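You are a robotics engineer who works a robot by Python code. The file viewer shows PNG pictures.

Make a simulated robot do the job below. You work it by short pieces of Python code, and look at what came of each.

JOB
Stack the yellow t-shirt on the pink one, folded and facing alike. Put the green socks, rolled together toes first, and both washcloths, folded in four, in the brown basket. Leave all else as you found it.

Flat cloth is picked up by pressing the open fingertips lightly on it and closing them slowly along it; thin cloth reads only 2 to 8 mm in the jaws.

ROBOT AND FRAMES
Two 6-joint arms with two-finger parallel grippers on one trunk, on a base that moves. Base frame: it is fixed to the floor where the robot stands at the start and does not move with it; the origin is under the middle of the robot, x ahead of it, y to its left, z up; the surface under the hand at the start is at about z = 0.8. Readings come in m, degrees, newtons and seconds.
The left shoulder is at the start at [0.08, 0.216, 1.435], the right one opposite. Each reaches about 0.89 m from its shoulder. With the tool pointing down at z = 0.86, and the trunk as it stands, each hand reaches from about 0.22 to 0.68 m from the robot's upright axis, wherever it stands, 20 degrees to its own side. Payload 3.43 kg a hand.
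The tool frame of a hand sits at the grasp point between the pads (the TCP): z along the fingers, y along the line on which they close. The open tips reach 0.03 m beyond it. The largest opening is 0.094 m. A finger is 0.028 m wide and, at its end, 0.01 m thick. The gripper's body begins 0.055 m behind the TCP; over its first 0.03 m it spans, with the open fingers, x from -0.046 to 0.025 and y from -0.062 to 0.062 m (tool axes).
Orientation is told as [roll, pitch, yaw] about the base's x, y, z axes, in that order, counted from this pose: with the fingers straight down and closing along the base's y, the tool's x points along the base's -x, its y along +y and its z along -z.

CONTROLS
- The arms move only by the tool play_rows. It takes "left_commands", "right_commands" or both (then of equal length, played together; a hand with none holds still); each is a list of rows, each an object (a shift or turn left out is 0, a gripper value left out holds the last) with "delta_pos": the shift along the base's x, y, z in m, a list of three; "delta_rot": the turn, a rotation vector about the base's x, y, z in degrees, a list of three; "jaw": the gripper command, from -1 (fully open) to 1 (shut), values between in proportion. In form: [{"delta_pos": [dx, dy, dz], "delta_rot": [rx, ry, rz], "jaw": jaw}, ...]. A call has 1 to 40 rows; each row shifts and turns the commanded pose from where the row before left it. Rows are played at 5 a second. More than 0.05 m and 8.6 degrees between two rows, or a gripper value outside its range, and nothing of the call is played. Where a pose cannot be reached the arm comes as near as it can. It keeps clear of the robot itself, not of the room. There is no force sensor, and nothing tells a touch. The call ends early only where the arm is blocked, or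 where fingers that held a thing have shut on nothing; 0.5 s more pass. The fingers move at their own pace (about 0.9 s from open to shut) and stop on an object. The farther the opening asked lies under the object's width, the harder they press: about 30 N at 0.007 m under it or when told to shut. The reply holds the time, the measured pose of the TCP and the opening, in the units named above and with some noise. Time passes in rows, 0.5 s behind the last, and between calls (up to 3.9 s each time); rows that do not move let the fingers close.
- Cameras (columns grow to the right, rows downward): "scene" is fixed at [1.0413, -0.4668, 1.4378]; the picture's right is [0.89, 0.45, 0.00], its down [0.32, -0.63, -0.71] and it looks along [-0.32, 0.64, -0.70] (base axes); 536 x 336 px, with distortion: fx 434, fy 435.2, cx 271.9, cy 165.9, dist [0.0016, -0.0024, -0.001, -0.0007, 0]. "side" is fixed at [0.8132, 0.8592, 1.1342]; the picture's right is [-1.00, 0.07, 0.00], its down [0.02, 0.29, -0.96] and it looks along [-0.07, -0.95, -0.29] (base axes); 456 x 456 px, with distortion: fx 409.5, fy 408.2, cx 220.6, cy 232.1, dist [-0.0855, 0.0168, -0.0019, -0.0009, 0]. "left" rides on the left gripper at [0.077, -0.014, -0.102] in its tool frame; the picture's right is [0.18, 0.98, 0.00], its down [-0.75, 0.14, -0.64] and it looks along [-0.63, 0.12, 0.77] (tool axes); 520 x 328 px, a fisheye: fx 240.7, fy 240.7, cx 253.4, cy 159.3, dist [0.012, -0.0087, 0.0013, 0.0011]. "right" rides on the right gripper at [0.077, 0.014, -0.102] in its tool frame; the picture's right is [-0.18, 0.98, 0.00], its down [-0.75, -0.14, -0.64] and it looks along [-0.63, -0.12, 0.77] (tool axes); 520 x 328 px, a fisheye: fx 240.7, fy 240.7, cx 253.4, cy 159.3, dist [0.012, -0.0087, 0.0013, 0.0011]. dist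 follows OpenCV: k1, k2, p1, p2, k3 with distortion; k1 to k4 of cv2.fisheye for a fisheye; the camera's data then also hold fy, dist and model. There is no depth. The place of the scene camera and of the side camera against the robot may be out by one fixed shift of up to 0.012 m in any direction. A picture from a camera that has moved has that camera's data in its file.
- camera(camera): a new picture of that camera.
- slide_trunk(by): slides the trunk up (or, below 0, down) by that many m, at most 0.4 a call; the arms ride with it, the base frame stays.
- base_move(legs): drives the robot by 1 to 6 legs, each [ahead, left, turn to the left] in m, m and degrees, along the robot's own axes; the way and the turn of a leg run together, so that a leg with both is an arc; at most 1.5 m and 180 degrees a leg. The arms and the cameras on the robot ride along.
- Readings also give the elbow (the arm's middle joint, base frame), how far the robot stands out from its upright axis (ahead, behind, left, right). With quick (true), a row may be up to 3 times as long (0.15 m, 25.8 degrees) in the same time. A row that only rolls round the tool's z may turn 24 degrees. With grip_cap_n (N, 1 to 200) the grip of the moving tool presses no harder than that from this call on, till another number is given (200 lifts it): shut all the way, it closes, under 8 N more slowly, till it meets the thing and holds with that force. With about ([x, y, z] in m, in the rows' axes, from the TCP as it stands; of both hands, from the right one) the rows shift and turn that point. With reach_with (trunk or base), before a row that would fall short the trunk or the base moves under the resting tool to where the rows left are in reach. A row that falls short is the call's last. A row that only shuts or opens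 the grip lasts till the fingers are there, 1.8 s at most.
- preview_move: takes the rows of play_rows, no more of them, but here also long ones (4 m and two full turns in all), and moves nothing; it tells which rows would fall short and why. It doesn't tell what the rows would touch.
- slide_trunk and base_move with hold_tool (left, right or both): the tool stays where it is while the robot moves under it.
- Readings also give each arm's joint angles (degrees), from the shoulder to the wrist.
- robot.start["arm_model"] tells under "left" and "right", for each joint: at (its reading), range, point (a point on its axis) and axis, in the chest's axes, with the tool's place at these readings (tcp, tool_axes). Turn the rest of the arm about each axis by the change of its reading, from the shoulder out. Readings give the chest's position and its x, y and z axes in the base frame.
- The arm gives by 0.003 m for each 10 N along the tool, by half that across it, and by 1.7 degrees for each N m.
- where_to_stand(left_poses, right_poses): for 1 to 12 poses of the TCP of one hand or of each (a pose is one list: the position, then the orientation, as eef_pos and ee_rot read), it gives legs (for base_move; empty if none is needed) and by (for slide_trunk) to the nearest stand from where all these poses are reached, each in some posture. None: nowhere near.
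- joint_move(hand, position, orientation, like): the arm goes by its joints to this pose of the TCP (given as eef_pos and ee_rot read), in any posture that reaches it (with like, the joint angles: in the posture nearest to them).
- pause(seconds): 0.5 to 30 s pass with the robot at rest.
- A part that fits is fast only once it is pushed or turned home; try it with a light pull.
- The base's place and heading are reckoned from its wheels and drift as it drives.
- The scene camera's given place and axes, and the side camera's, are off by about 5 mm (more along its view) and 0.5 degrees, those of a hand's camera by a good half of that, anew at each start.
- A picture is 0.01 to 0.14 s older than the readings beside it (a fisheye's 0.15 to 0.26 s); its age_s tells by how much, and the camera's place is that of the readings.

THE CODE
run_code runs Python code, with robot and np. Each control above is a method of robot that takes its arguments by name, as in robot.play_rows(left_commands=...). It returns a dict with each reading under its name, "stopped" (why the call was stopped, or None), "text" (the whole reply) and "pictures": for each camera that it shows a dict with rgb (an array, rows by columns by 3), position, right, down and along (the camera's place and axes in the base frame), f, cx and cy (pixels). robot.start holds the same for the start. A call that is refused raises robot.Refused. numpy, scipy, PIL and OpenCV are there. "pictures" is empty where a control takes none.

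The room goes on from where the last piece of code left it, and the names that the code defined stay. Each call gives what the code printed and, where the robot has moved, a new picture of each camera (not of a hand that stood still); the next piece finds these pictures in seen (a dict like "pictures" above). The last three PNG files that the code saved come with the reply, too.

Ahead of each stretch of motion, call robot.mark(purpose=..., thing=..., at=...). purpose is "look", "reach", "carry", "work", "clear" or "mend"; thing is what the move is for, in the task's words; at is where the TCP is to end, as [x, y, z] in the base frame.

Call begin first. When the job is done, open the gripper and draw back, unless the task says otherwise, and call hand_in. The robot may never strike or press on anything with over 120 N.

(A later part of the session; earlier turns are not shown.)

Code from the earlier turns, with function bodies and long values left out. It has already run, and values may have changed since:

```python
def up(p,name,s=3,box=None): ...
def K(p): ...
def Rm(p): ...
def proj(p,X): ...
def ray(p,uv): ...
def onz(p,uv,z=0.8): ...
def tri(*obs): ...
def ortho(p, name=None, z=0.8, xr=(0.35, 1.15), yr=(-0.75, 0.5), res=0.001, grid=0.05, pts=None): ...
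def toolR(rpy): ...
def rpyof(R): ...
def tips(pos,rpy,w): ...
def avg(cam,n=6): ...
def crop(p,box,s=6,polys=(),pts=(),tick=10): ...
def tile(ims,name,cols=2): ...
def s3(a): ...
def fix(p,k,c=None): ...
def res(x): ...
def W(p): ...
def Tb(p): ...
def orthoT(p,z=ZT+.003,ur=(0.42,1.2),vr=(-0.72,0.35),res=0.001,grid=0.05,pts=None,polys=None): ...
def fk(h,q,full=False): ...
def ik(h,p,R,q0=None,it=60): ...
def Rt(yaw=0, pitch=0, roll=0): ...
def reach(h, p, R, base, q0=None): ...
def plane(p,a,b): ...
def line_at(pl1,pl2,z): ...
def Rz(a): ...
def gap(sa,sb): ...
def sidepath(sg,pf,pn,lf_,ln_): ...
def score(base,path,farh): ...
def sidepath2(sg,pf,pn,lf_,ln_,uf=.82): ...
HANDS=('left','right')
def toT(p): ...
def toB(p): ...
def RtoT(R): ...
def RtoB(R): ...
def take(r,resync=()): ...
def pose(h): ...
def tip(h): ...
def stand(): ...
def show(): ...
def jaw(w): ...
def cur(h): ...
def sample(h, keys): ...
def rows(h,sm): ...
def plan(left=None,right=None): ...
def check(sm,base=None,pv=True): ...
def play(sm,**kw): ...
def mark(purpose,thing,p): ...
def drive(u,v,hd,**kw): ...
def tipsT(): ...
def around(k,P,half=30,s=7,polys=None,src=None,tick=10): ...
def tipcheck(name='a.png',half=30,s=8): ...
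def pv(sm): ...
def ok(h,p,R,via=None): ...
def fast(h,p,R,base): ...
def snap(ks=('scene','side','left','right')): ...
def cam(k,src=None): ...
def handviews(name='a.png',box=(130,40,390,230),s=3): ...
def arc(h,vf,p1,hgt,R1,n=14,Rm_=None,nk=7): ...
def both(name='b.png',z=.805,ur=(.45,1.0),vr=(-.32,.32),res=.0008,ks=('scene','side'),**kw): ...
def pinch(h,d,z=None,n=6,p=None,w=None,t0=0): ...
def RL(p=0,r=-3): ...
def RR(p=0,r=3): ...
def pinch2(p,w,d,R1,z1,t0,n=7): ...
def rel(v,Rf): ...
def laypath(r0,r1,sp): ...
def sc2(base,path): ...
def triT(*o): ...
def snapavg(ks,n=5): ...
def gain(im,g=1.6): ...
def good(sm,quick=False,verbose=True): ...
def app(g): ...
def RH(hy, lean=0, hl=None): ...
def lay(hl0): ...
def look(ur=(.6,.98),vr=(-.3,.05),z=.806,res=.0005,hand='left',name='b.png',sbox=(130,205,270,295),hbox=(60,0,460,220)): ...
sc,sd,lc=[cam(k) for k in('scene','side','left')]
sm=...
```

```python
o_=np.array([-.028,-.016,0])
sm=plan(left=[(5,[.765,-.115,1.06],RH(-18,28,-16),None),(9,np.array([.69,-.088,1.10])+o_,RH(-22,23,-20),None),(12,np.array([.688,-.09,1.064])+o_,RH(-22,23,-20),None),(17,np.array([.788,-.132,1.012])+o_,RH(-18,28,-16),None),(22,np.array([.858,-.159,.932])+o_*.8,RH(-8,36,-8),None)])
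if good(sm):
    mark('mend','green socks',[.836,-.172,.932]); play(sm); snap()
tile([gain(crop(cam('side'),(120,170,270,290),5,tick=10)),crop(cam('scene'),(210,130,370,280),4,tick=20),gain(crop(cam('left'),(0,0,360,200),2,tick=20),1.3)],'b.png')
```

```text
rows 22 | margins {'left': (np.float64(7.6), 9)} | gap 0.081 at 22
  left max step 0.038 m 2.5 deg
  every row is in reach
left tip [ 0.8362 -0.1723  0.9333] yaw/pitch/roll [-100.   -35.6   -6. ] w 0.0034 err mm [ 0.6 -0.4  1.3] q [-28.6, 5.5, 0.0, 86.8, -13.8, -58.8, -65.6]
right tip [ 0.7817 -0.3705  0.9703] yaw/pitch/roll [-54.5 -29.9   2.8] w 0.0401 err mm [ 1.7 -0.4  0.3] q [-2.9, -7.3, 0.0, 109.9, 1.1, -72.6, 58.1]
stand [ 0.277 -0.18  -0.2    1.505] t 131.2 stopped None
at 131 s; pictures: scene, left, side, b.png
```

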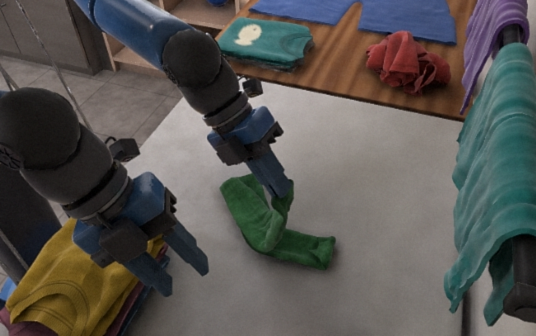

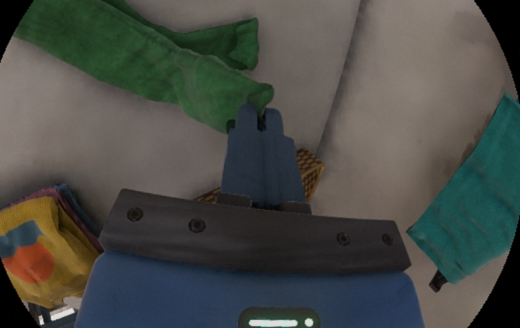

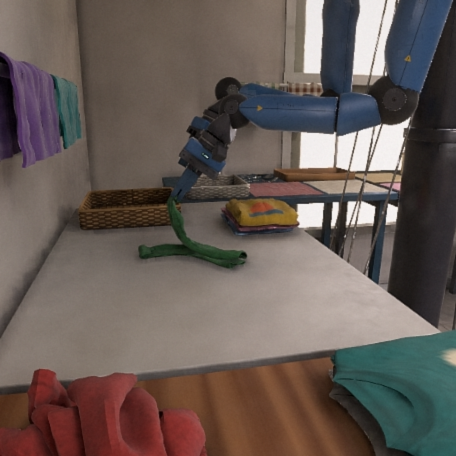

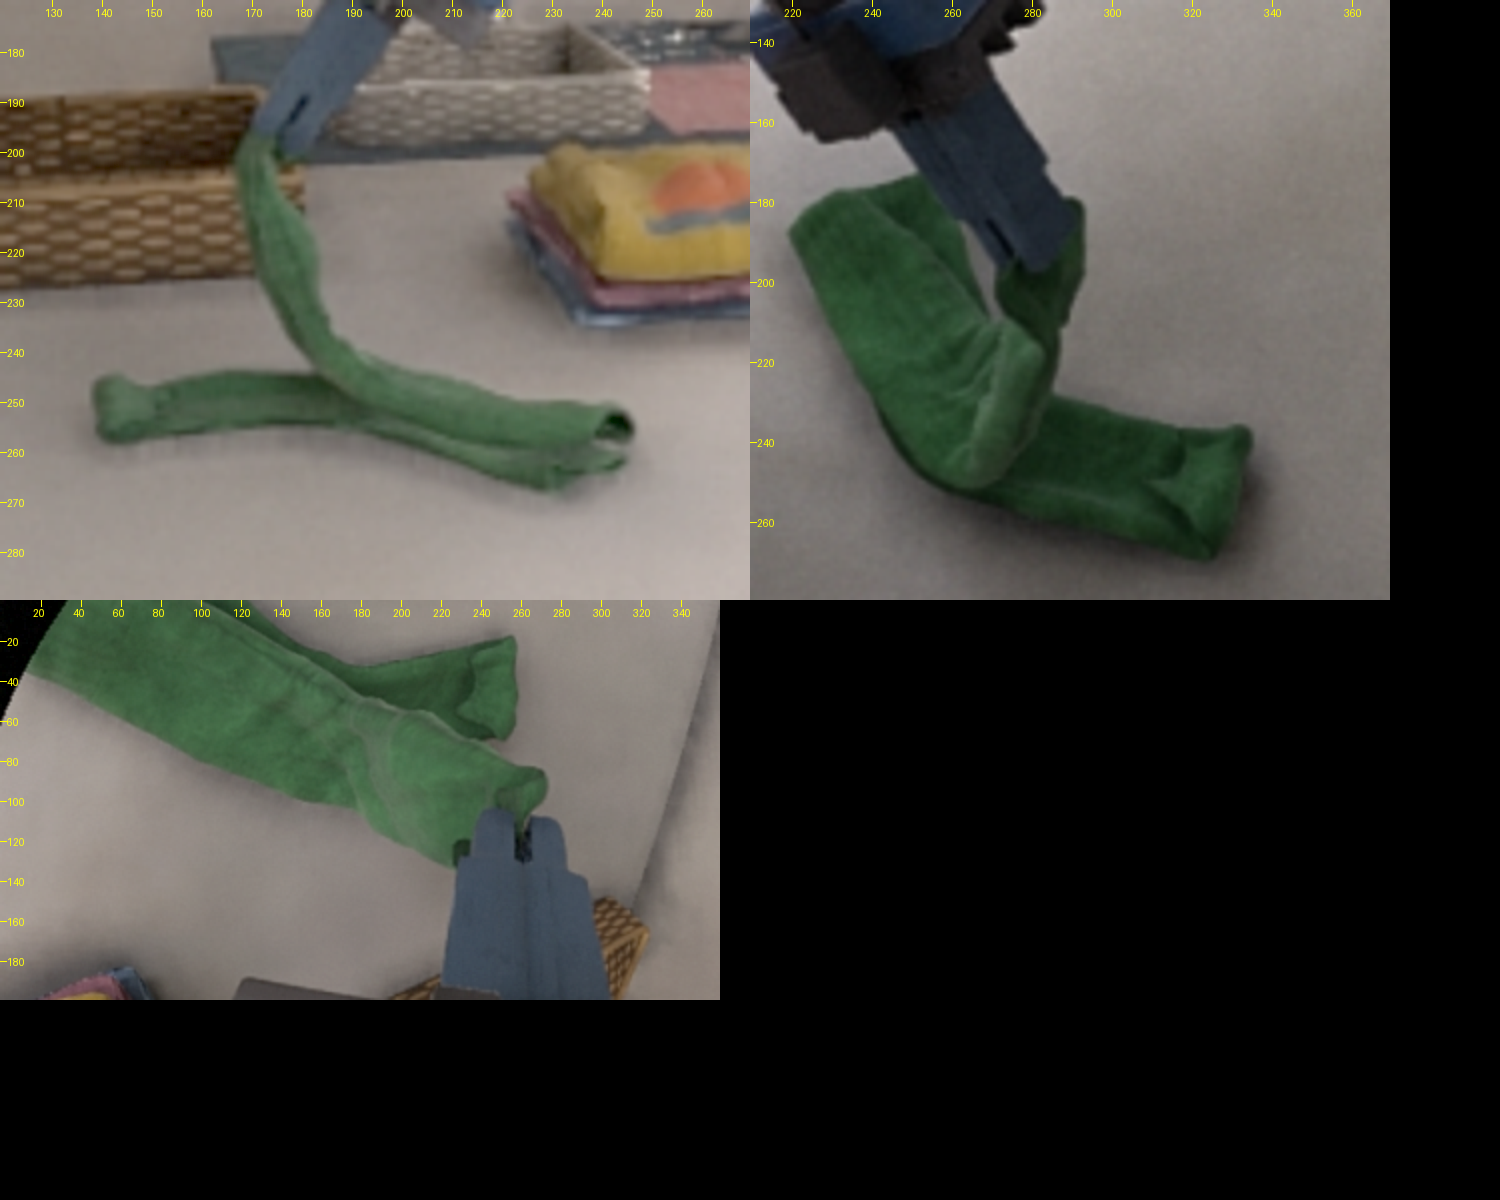

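```python
sm=plan(left=[(4,[.872,-.174,.885],RH(0,41,-2),None),(8,[.889,-.173,.836],RH(6,46,4),None)])
if good(sm):
    mark('carry','green socks',[.889,-.173,.836]); play(sm); snap()
tile([gain(crop(cam('side'),(120,190,270,290),5,tick=10)),crop(cam('scene'),(210,150,370,280),4,tick=20),gain(crop(cam('left'),(0,0,360,220),2,tick=20),1.3)],'b.png')
```

```text
rows 8 | margins {'left': (np.float64(11.9), 8)} | gap 0.065 at 5
  left max step 0.016 m 2.3 deg
  every row is in reach
left tip [ 0.8893 -0.1732  0.8372] yaw/pitch/roll [-82.1 -46.    4.3] w 0.0031 err mm [ 0.3 -0.2  1.2] q [-31.2, 20.0, 0.0, 43.1, -50.0, -33.1, -16.8]
right tip [ 0.7817 -0.3706  0.9703] yaw/pitch/roll [-54.5 -29.9   2.8] w 0.0401 err mm [ 1.7 -0.5  0.3] q [-2.9, -7.3, 0.0, 109.9, 1.1, -72.6, 58.1]
stand [ 0.277 -0.18  -0.2    1.505] t 133.4 stopped None
at 133 s; pictures: scene, left, side, b.png
```

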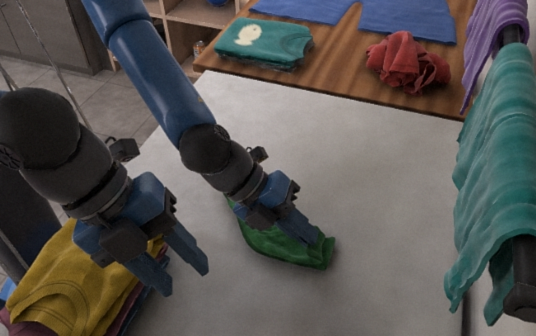

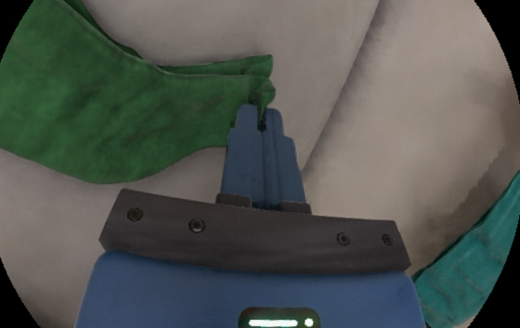

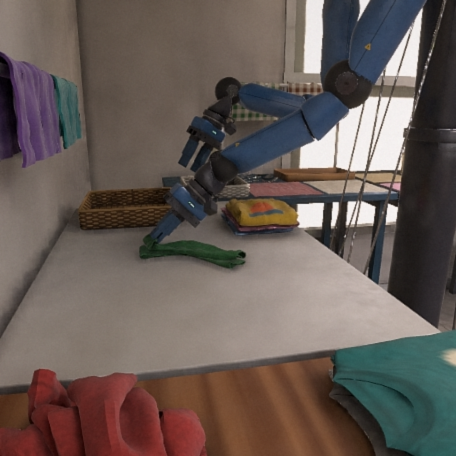

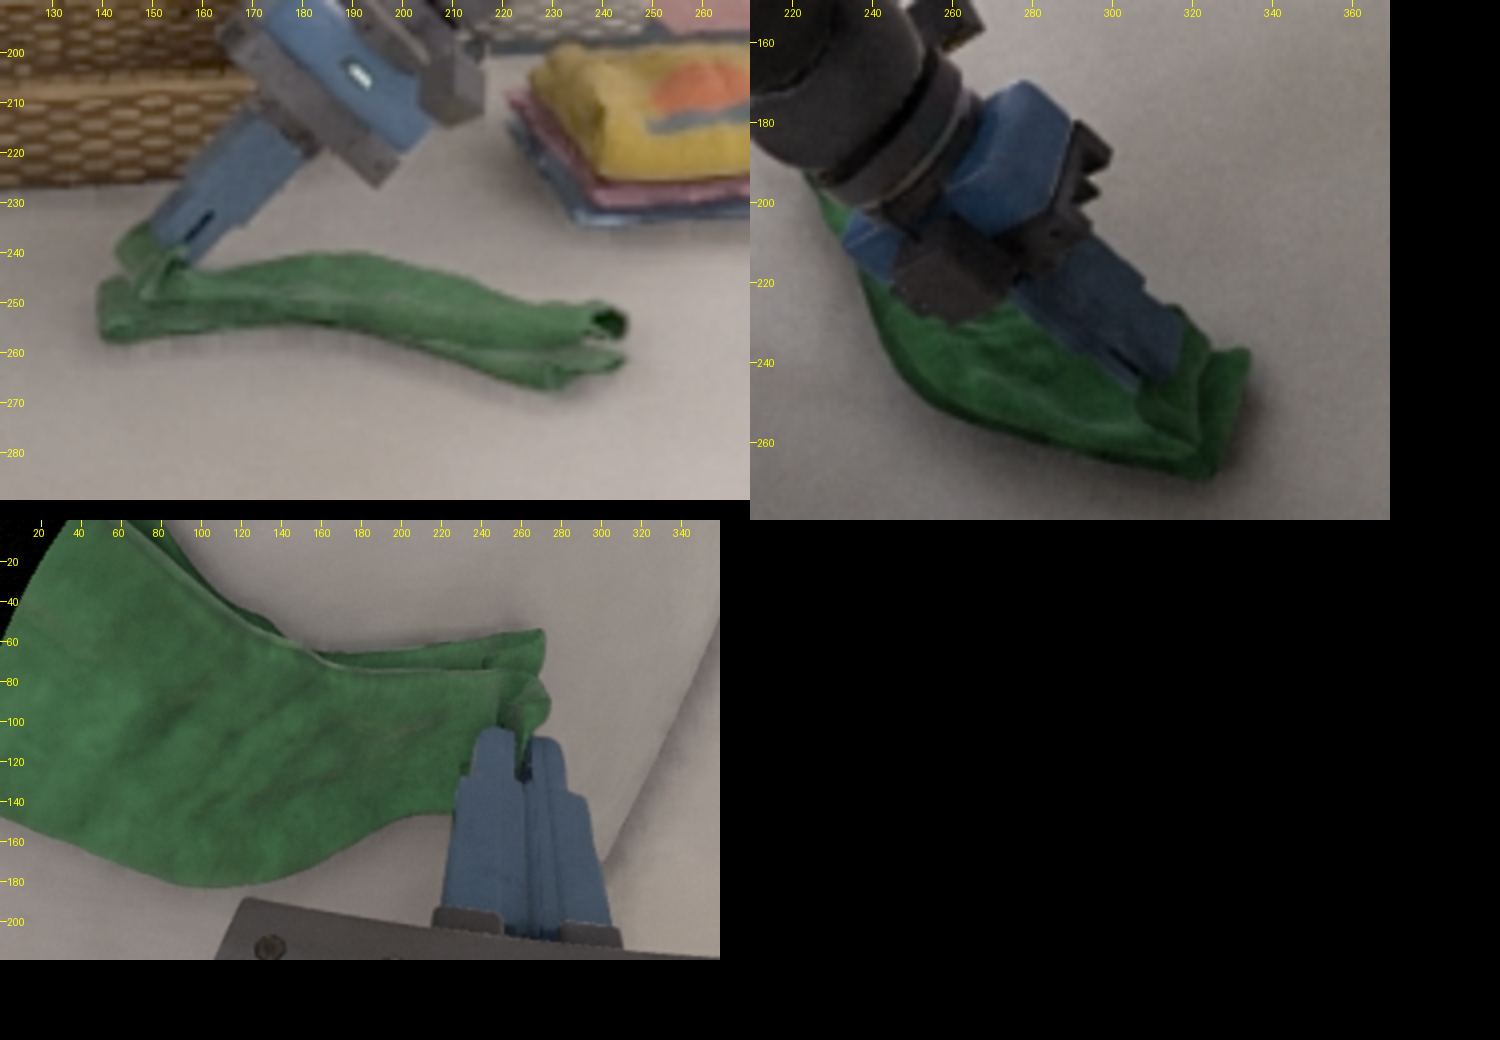

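```python
mark('work','green socks',[.90,-.173,.83])
take(robot.slide_trunk(by=-0.14,hold_tool='both'),HANDS); show()
sm=plan(left=[(2,[.888,-.173,.84],RH(5,42,4),.022),(5,[.893,-.173,.852],RH(3,22,3),.05),(9,[.901,-.174,.848],RH(0,-4,0),.066)])
if good(sm):
    play(sm); snap()
def look2(name='b.png',sb=(120,210,250,280),cb=(220,170,360,285),hb=(80,0,400,200),hand='left',extra=None):
    snap(); tile([gain(crop(cam('side'),sb,6,tick=10)),gain(crop(cam('scene'),cb,5,tick=20),1.3),gain(crop(cam(hand),hb,3,tick=0),1.3).crop((60,0,900,600))]+([extra()] if extra else []),name)
look2(extra=lambda:gain(orthoT(cam('left'),z=.812,ur=(.72,.98),vr=(-.26,-.04),res=.0005,grid=.02),1.3))
```

```text
left tip [ 0.8893 -0.1733  0.8376] yaw/pitch/roll [-82.1 -46.    4.3] w 0.0031 err mm [0. 0. 0.] q [-31.2, 11.0, 0.0, 82.8, -29.9, -57.3, -44.5]
right tip [ 0.7818 -0.3706  0.9709] yaw/pitch/roll [-54.6 -30.    2.8] w 0.0401 err mm [0. 0. 0.] q [-2.9, 0.3, 0.0, 128.8, 1.1, -99.1, 58.7]
stand [ 0.277 -0.18  -0.2    1.365] t 136.2 stopped None
rows 9 | margins {'left': (np.float64(11.4), 9)} | gap 0.068 at 2
  left max step 0.009 m 6.7 deg
  every row is in reach
left tip [ 0.9012 -0.1743  0.8477] yaw/pitch/roll [-90.1   4.    0.2] w 0.066 err mm [ 0.2 -0.4 -0.3] q [-20.5, 45.2, 0.0, 41.8, 1.2, -90.8, -69.6]
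right tip [ 0.7817 -0.3706  0.9702] yaw/pitch/roll [-54.6 -29.9   2.9] w 0.0401 err mm [-0.1 -0.1 -0.7] q [-2.9, 0.2, 0.0, 128.8, 1.1, -99.0, 58.7]
stand [ 0.277 -0.18  -0.2    1.365] t 138.6 stopped None
at 139 s; pictures: scene, left, side, b.png
```

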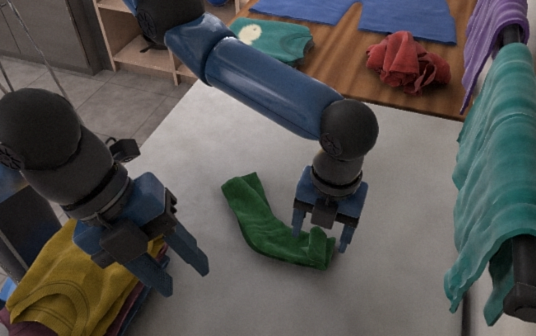

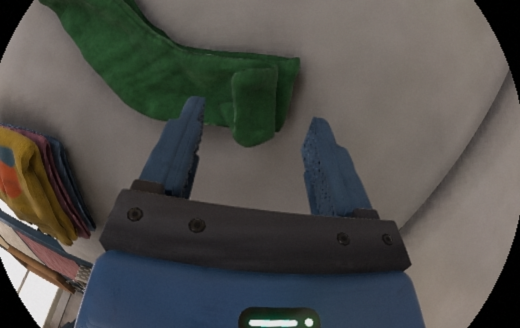

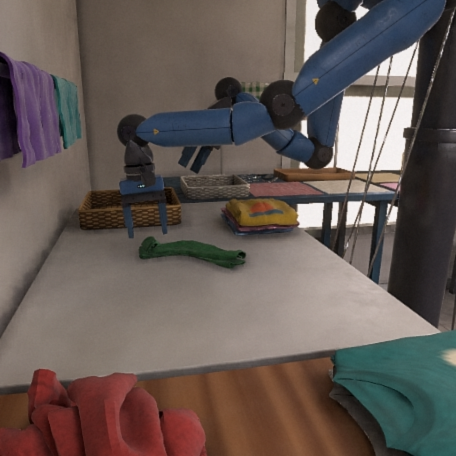

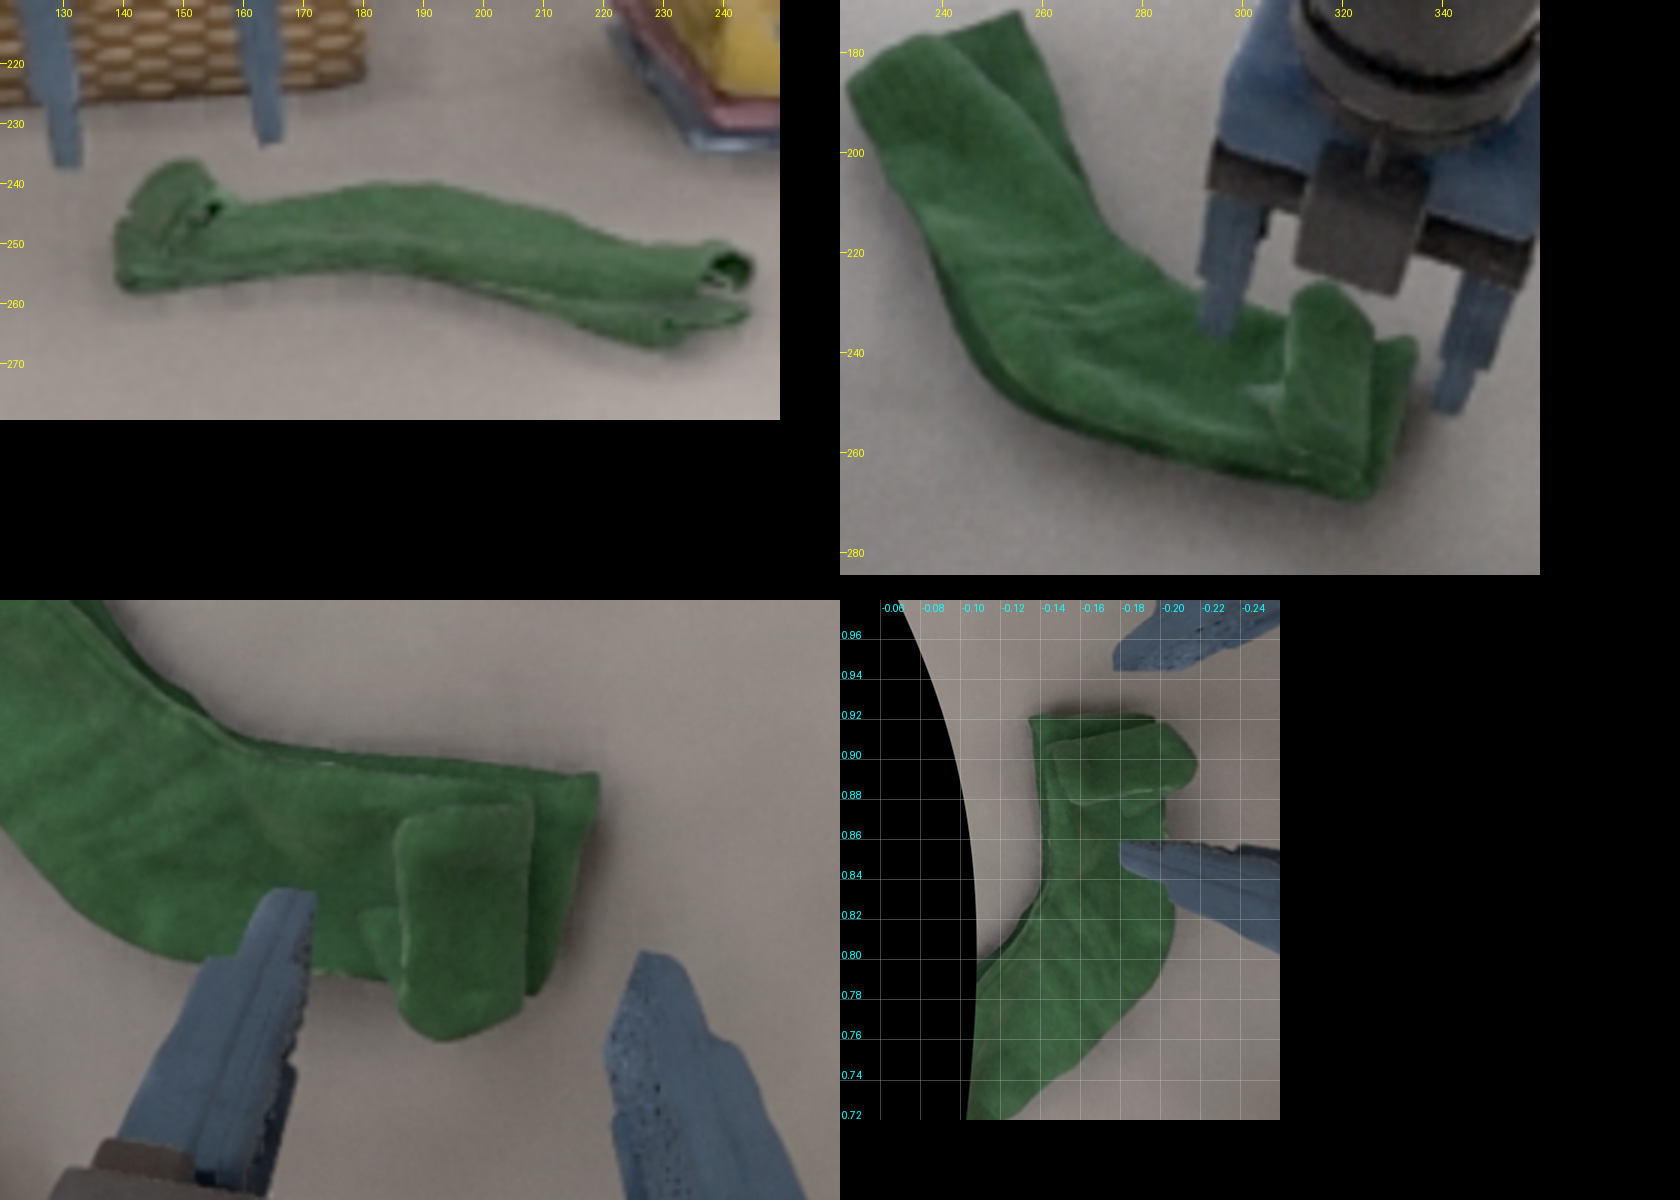

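```python
def fp(F,hy,lam,w,wg=None):
    # pose from the front finger's outer corner F; hy = heading from front to rear finger; lam = forward lean
    R=RH(hy,lam); wg=w if wg is None else wg
    p=np.array(F,float)+(0.010+wg/2)*R[:,1]; p[2]+=max(0,-0.01*np.sin(np.radians(lam)))
    return p,R,w
def keysfp(lst): return [(t,)+fp(*a) for t,*a in lst]
F=np.array([.858,-.171,.8050])
sm=plan(left=keysfp([(2,F+[0,0,.018],0,-4,.062),(5,F,0,-4,.061),(7,F,0,-3,.051),(10,F,0,10,.046),(13,F,0,25,.040),(16,F,0,39,.030),(19,F,0,48,.016),(21,F,0,50,0,.012),(22,F,0,50,0,.012)]))
if good(sm):
    mark('work','green socks',sm['left'][-1][0]); play(sm); look2()
```

```text
rows 22 | margins {'left': (np.float64(2.6), 5)} | gap 0.082 at 17
  left max step 0.016 m 5.0 deg
  every row is in reach
left tip [ 0.8682 -0.1711  0.8177] yaw/pitch/roll [-90.3 -50.1  -0.2] w 0.0088 err mm [-0.1  0.   0.4] q [-31.8, 5.6, 0.0, 83.9, -32.4, -48.9, -45.8]
right tip [ 0.7817 -0.3705  0.9702] yaw/pitch/roll [-54.6 -30.    2.8] w 0.0401 err mm [-0.1  0.  -0.7] q [-2.9, 0.2, 0.0, 128.8, 1.1, -98.9, 58.7]
stand [ 0.277 -0.18  -0.2    1.365] t 143.1 stopped None
at 143 s; pictures: scene, left, side, b.png
```

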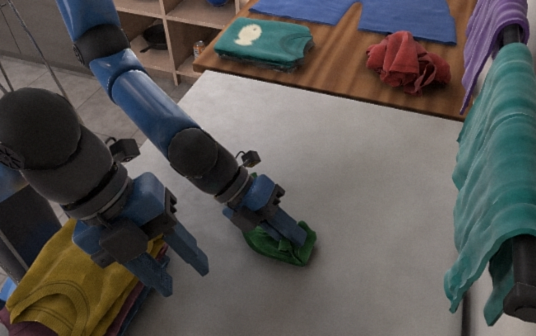

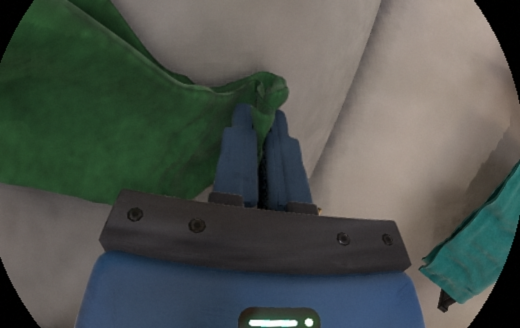

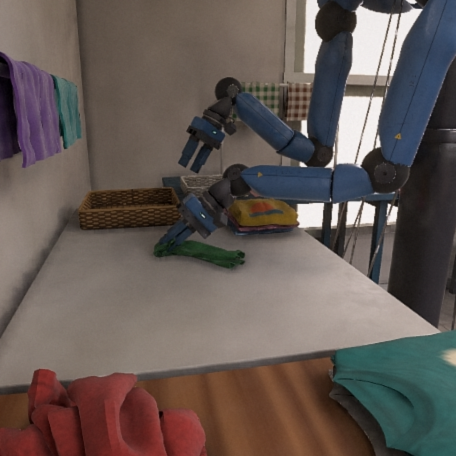

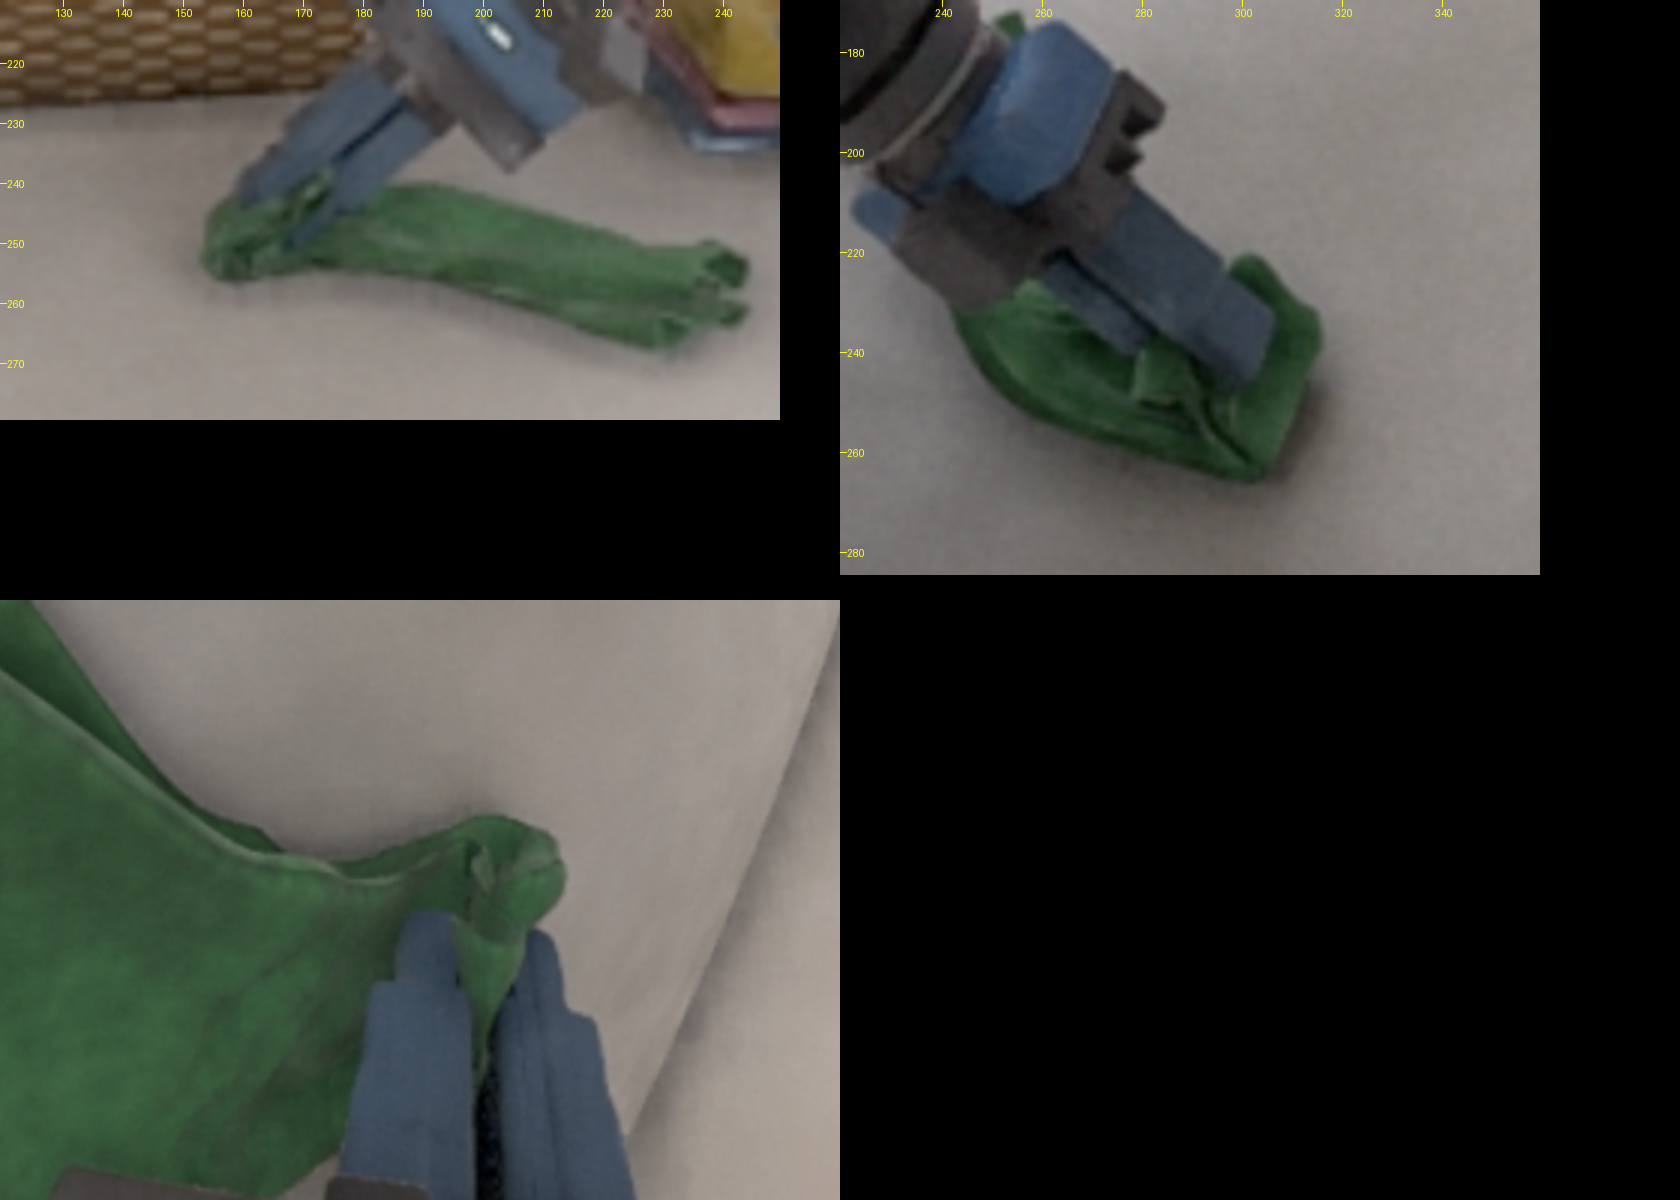

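```python
v0=-.171
sm=plan(left=keysfp([(2,[.853,v0,.808],0,48,.022),(5,[.838,v0,.816],0,38,.038),(8,[.822,v0,.820],-2,22,.057),(11,[.814,v0+.003,.820],-5,6,.072),(13,[.814,v0+.005,.816],-8,-2,.075)]))
if good(sm):
    mark('work','green socks',sm['left'][-1][0]); play(sm); look2(extra=lambda:gain(orthoT(cam('left'),z=.812,ur=(.72,.98),vr=(-.26,-.04),res=.0005,grid=.02),1.3))
```

```text
rows 13 | margins {'left': (np.float64(23.2), 13)} | gap 0.072 at 5
  left max step 0.006 m 5.4 deg
  every row is in reach
left tip [ 0.8608 -0.1724  0.8145] yaw/pitch/roll [-98.1   1.9   0.3] w 0.0751 err mm [-0.3  0.2 -0.2] q [-22.1, 34.2, 0.0, 55.9, 0.4, -91.9, -75.8]
right tip [ 0.782  -0.3706  0.97  ] yaw/pitch/roll [-54.6 -29.9   2.9] w 0.0401 err mm [ 0.2 -0.1 -0.9] q [-2.9, 0.2, 0.0, 128.8, 1.1, -98.9, 58.7]
stand [ 0.277 -0.18  -0.2    1.365] t 146.1 stopped None
at 146 s; pictures: scene, left, side, b.png
```

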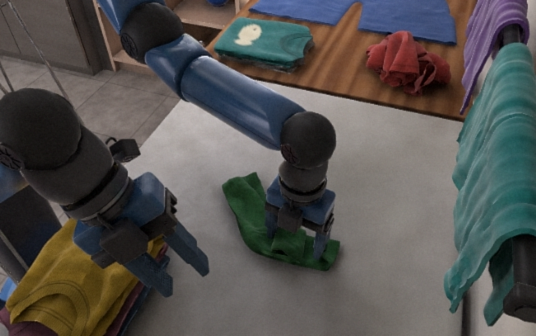

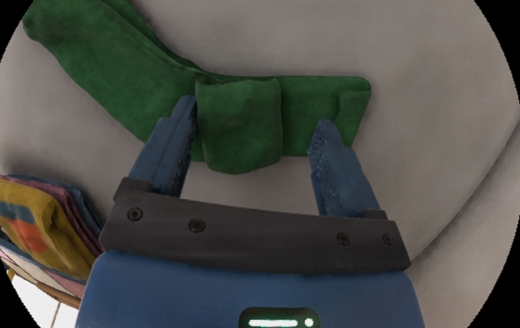

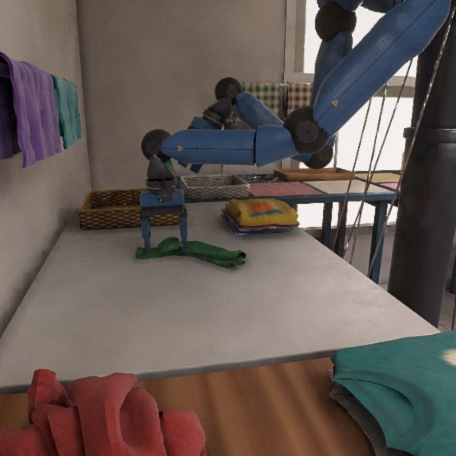

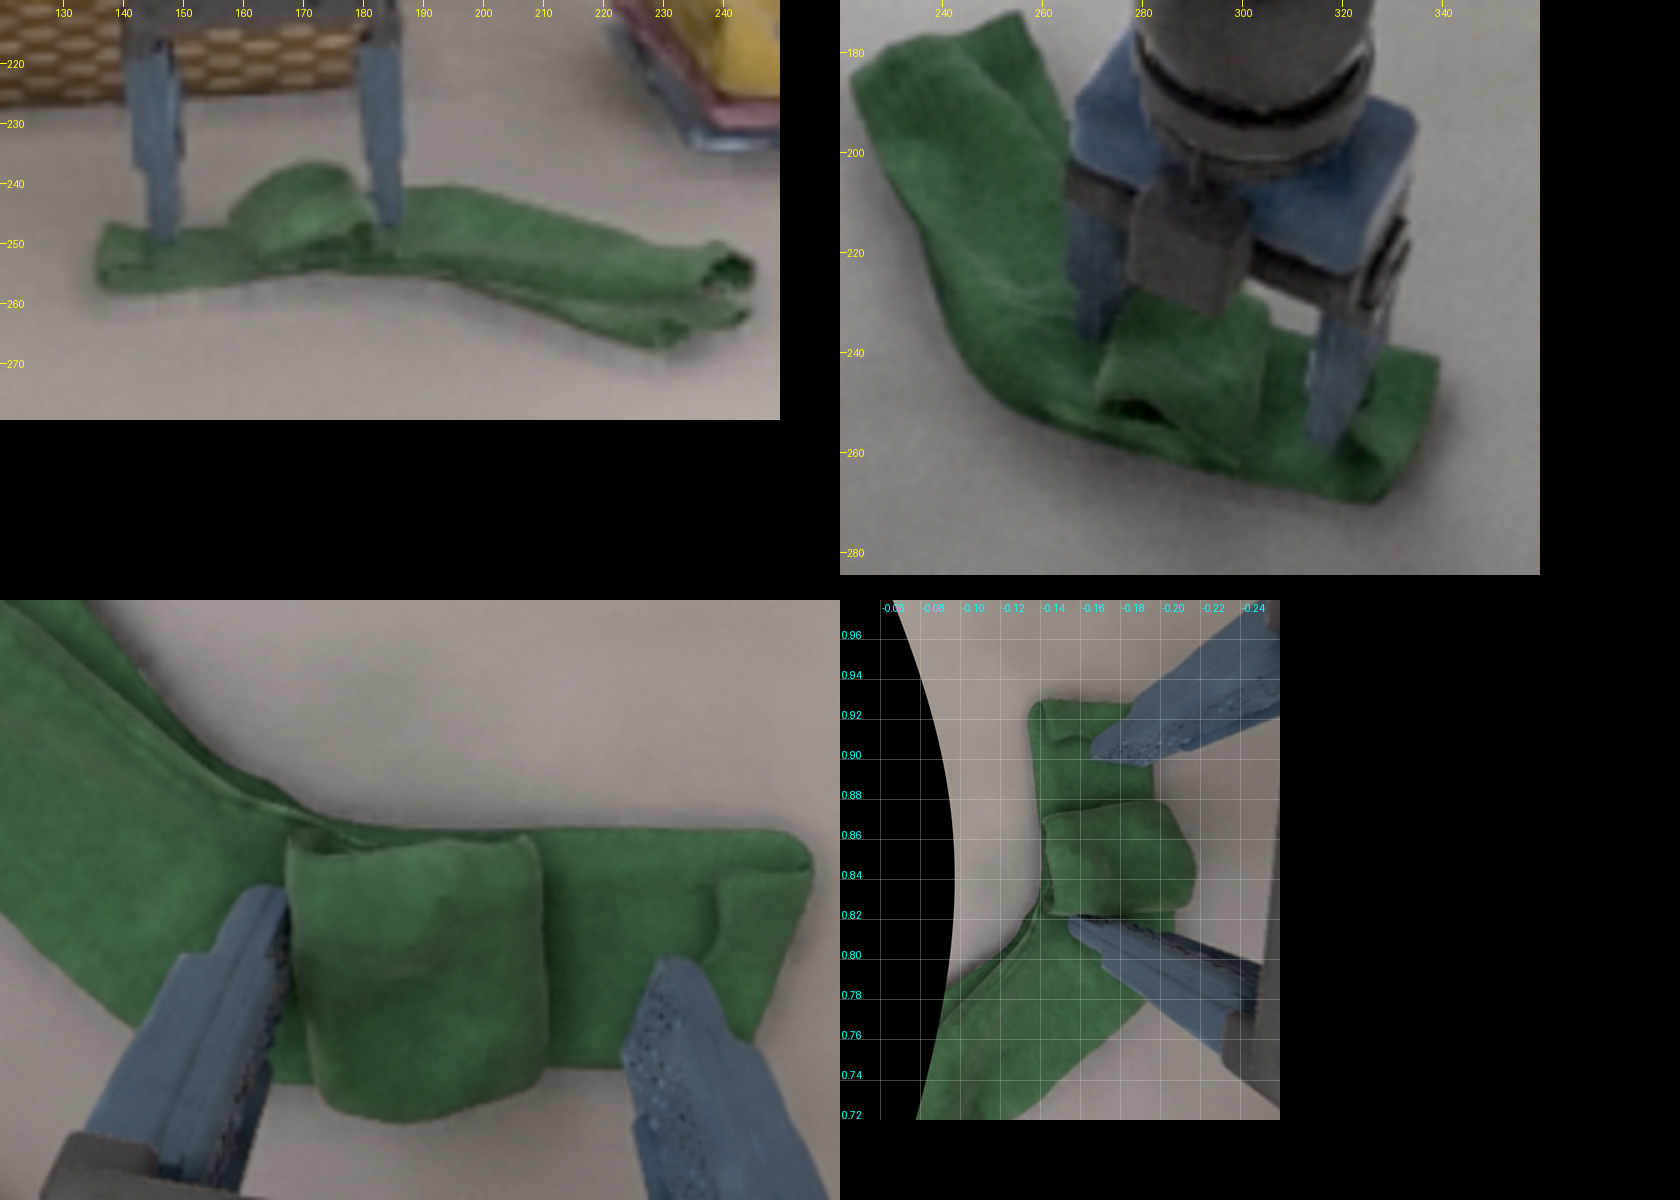

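```python
v0=-.168; F=np.array([.885,v0,.8025])
ks=keysfp([(3,[.825,v0,.846],-4,-2,.07),(7,[.882,v0,.843],0,-3,.046),(11,F,0,-3,.042),(13,F,0,-2,.032),(15,F,0,11,.027),(17,F,0,25,.019),(19,F,0,31,.008),(21,F,0,32,0,.006),(22,F,0,32,0,.006)])
sm=plan(left=ks)
if good(sm):
    mark('mend','green socks',sm['left'][-1][0]); play(sm); look2()
```

```text
rows 22 | margins {'left': (np.float64(-2.6), 11)} | gap 0.103 at 21
  left max step 0.015 m 7.0 deg
  left hand would fall short: row 11 (row 11: the arm is stretched; short by 0.004 m and 0.0 degrees; another posture of the arm reaches the last pose; with reach_with the robot looks for a place from which the rows are in reach)
at 146 s; pictures: scene, side
```

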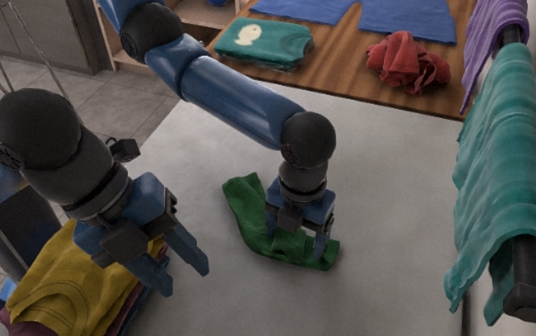

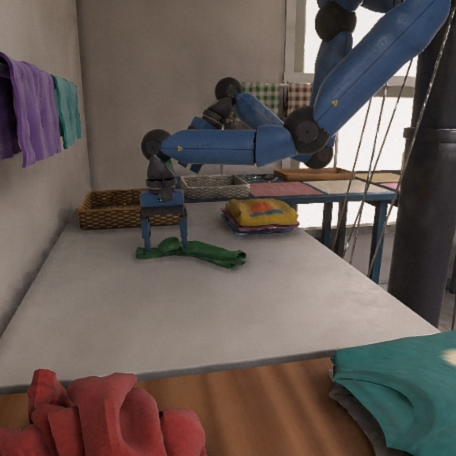

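```python
ks=keysfp([(3,[.825,v0,.846],-4,0,.07),(7,[.882,v0,.843],0,1,.046),(11,F,0,1,.042),(13,F,0,1,.031),(15,F,0,12,.026),(17,F,0,25,.018),(19,F,0,31,.008),(21,F,0,32,0,.006),(22,F,0,32,0,.006)])
sm=plan(left=ks)
if good(sm):
    mark('mend','green socks',sm['left'][-1][0]); play(sm); look2()
```

```text
rows 22 | margins {'left': (np.float64(4.6), 11)} | gap 0.103 at 21
  left max step 0.015 m 6.5 deg
  every row is in reach
left tip [ 0.8958 -0.168   0.8092] yaw/pitch/roll [-90. -32.   0.] w 0.0048 err mm [-0.2 -0.  -0.2] q [-26.0, 17.2, 0.0, 75.7, -15.0, -64.4, -60.8]
right tip [ 0.7817 -0.3705  0.9702] yaw/pitch/roll [-54.6 -29.9   2.9] w 0.0401 err mm [-0.1  0.  -0.7] q [-2.9, 0.2, 0.0, 128.8, 1.1, -98.9, 58.7]
stand [ 0.277 -0.18  -0.2    1.365] t 150.7 stopped None
at 151 s; pictures: scene, left, side, b.png
```

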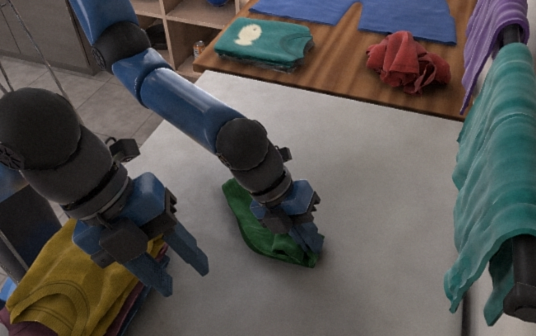

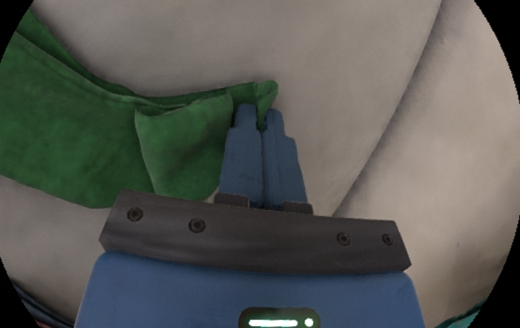

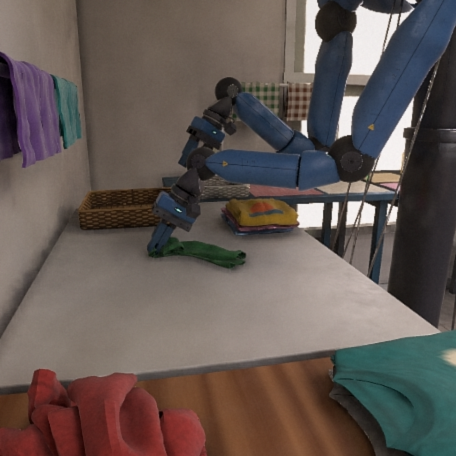

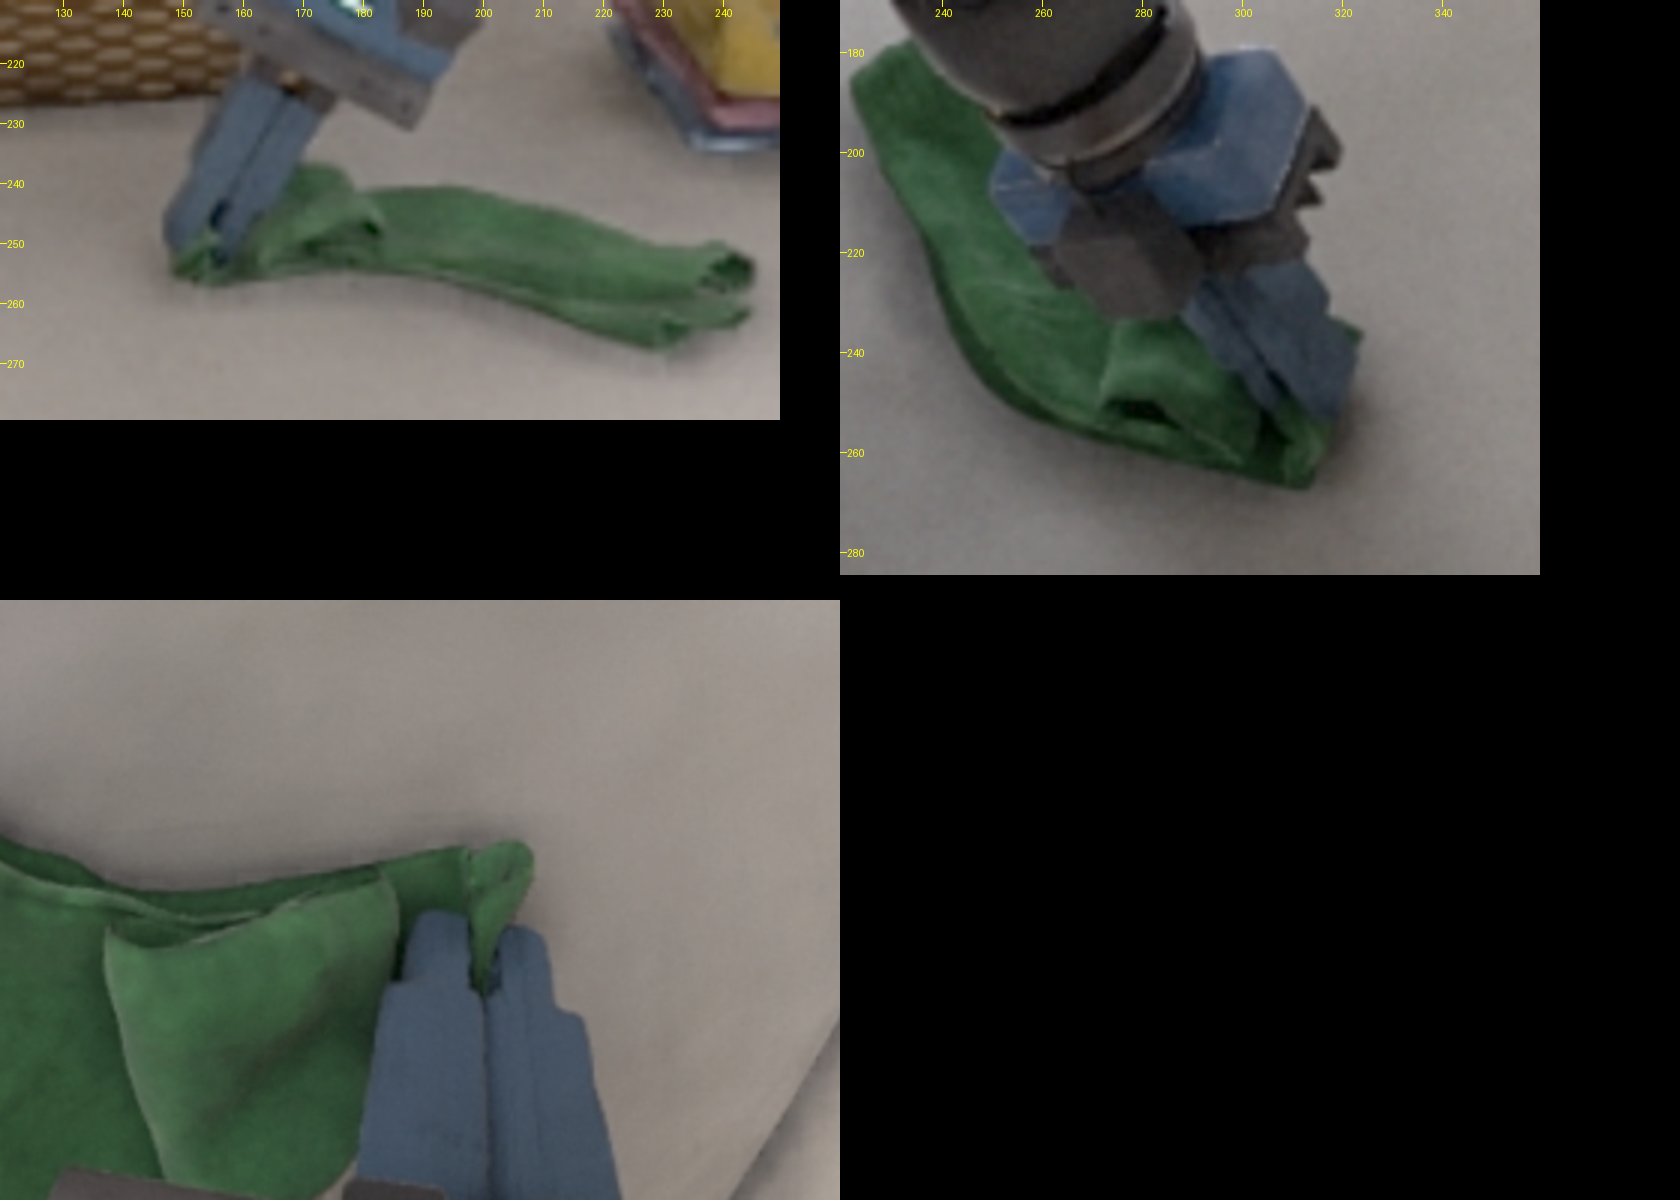

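```python
show()
sm=plan(left=[(3,[.888,-.169,.833],RH(0,34),None),(6,[.862,-.17,.845],RH(0,42),None),(10,[.834,-.171,.832],RH(0,50),None)])
if good(sm):
    mark('work','green socks',sm['left'][-1][0]); play(sm); look2()
```

```text
left tip [ 0.8958 -0.168   0.8092] yaw/pitch/roll [-90. -32.   0.] w 0.0048 err mm [-0.2 -0.  -0.2] q [-26.0, 17.2, 0.0, 75.7, -15.0, -64.4, -60.8]
right tip [ 0.7817 -0.3705  0.9702] yaw/pitch/roll [-54.6 -29.9   2.9] w 0.0401 err mm [-0.1  0.  -0.7] q [-2.9, 0.2, 0.0, 128.8, 1.1, -98.9, 58.7]
stand [ 0.277 -0.18  -0.2    1.365] t 150.7 stopped None
rows 10 | margins {'left': (np.float64(22.4), 10)} | gap 0.069 at 7
  left max step 0.012 m 2.7 deg
  every row is in reach
left tip [ 0.8333 -0.1718  0.8312] yaw/pitch/roll [-90.2 -50.1  -0.2] w 0.0044 err mm [-0.8 -0.7 -0.9] q [-34.8, 0.8, 0.0, 92.0, -33.0, -53.3, -44.6]
right tip [ 0.7815 -0.3704  0.9703] yaw/pitch/roll [-54.6 -30.    2.8] w 0.0401 err mm [-0.3  0.1 -0.6] q [-2.9, 0.2, 0.0, 128.8, 1.1, -98.9, 58.7]
stand [ 0.277 -0.18  -0.2    1.365] t 153.2 stopped None
at 153 s; pictures: scene, left, side, b.png
```

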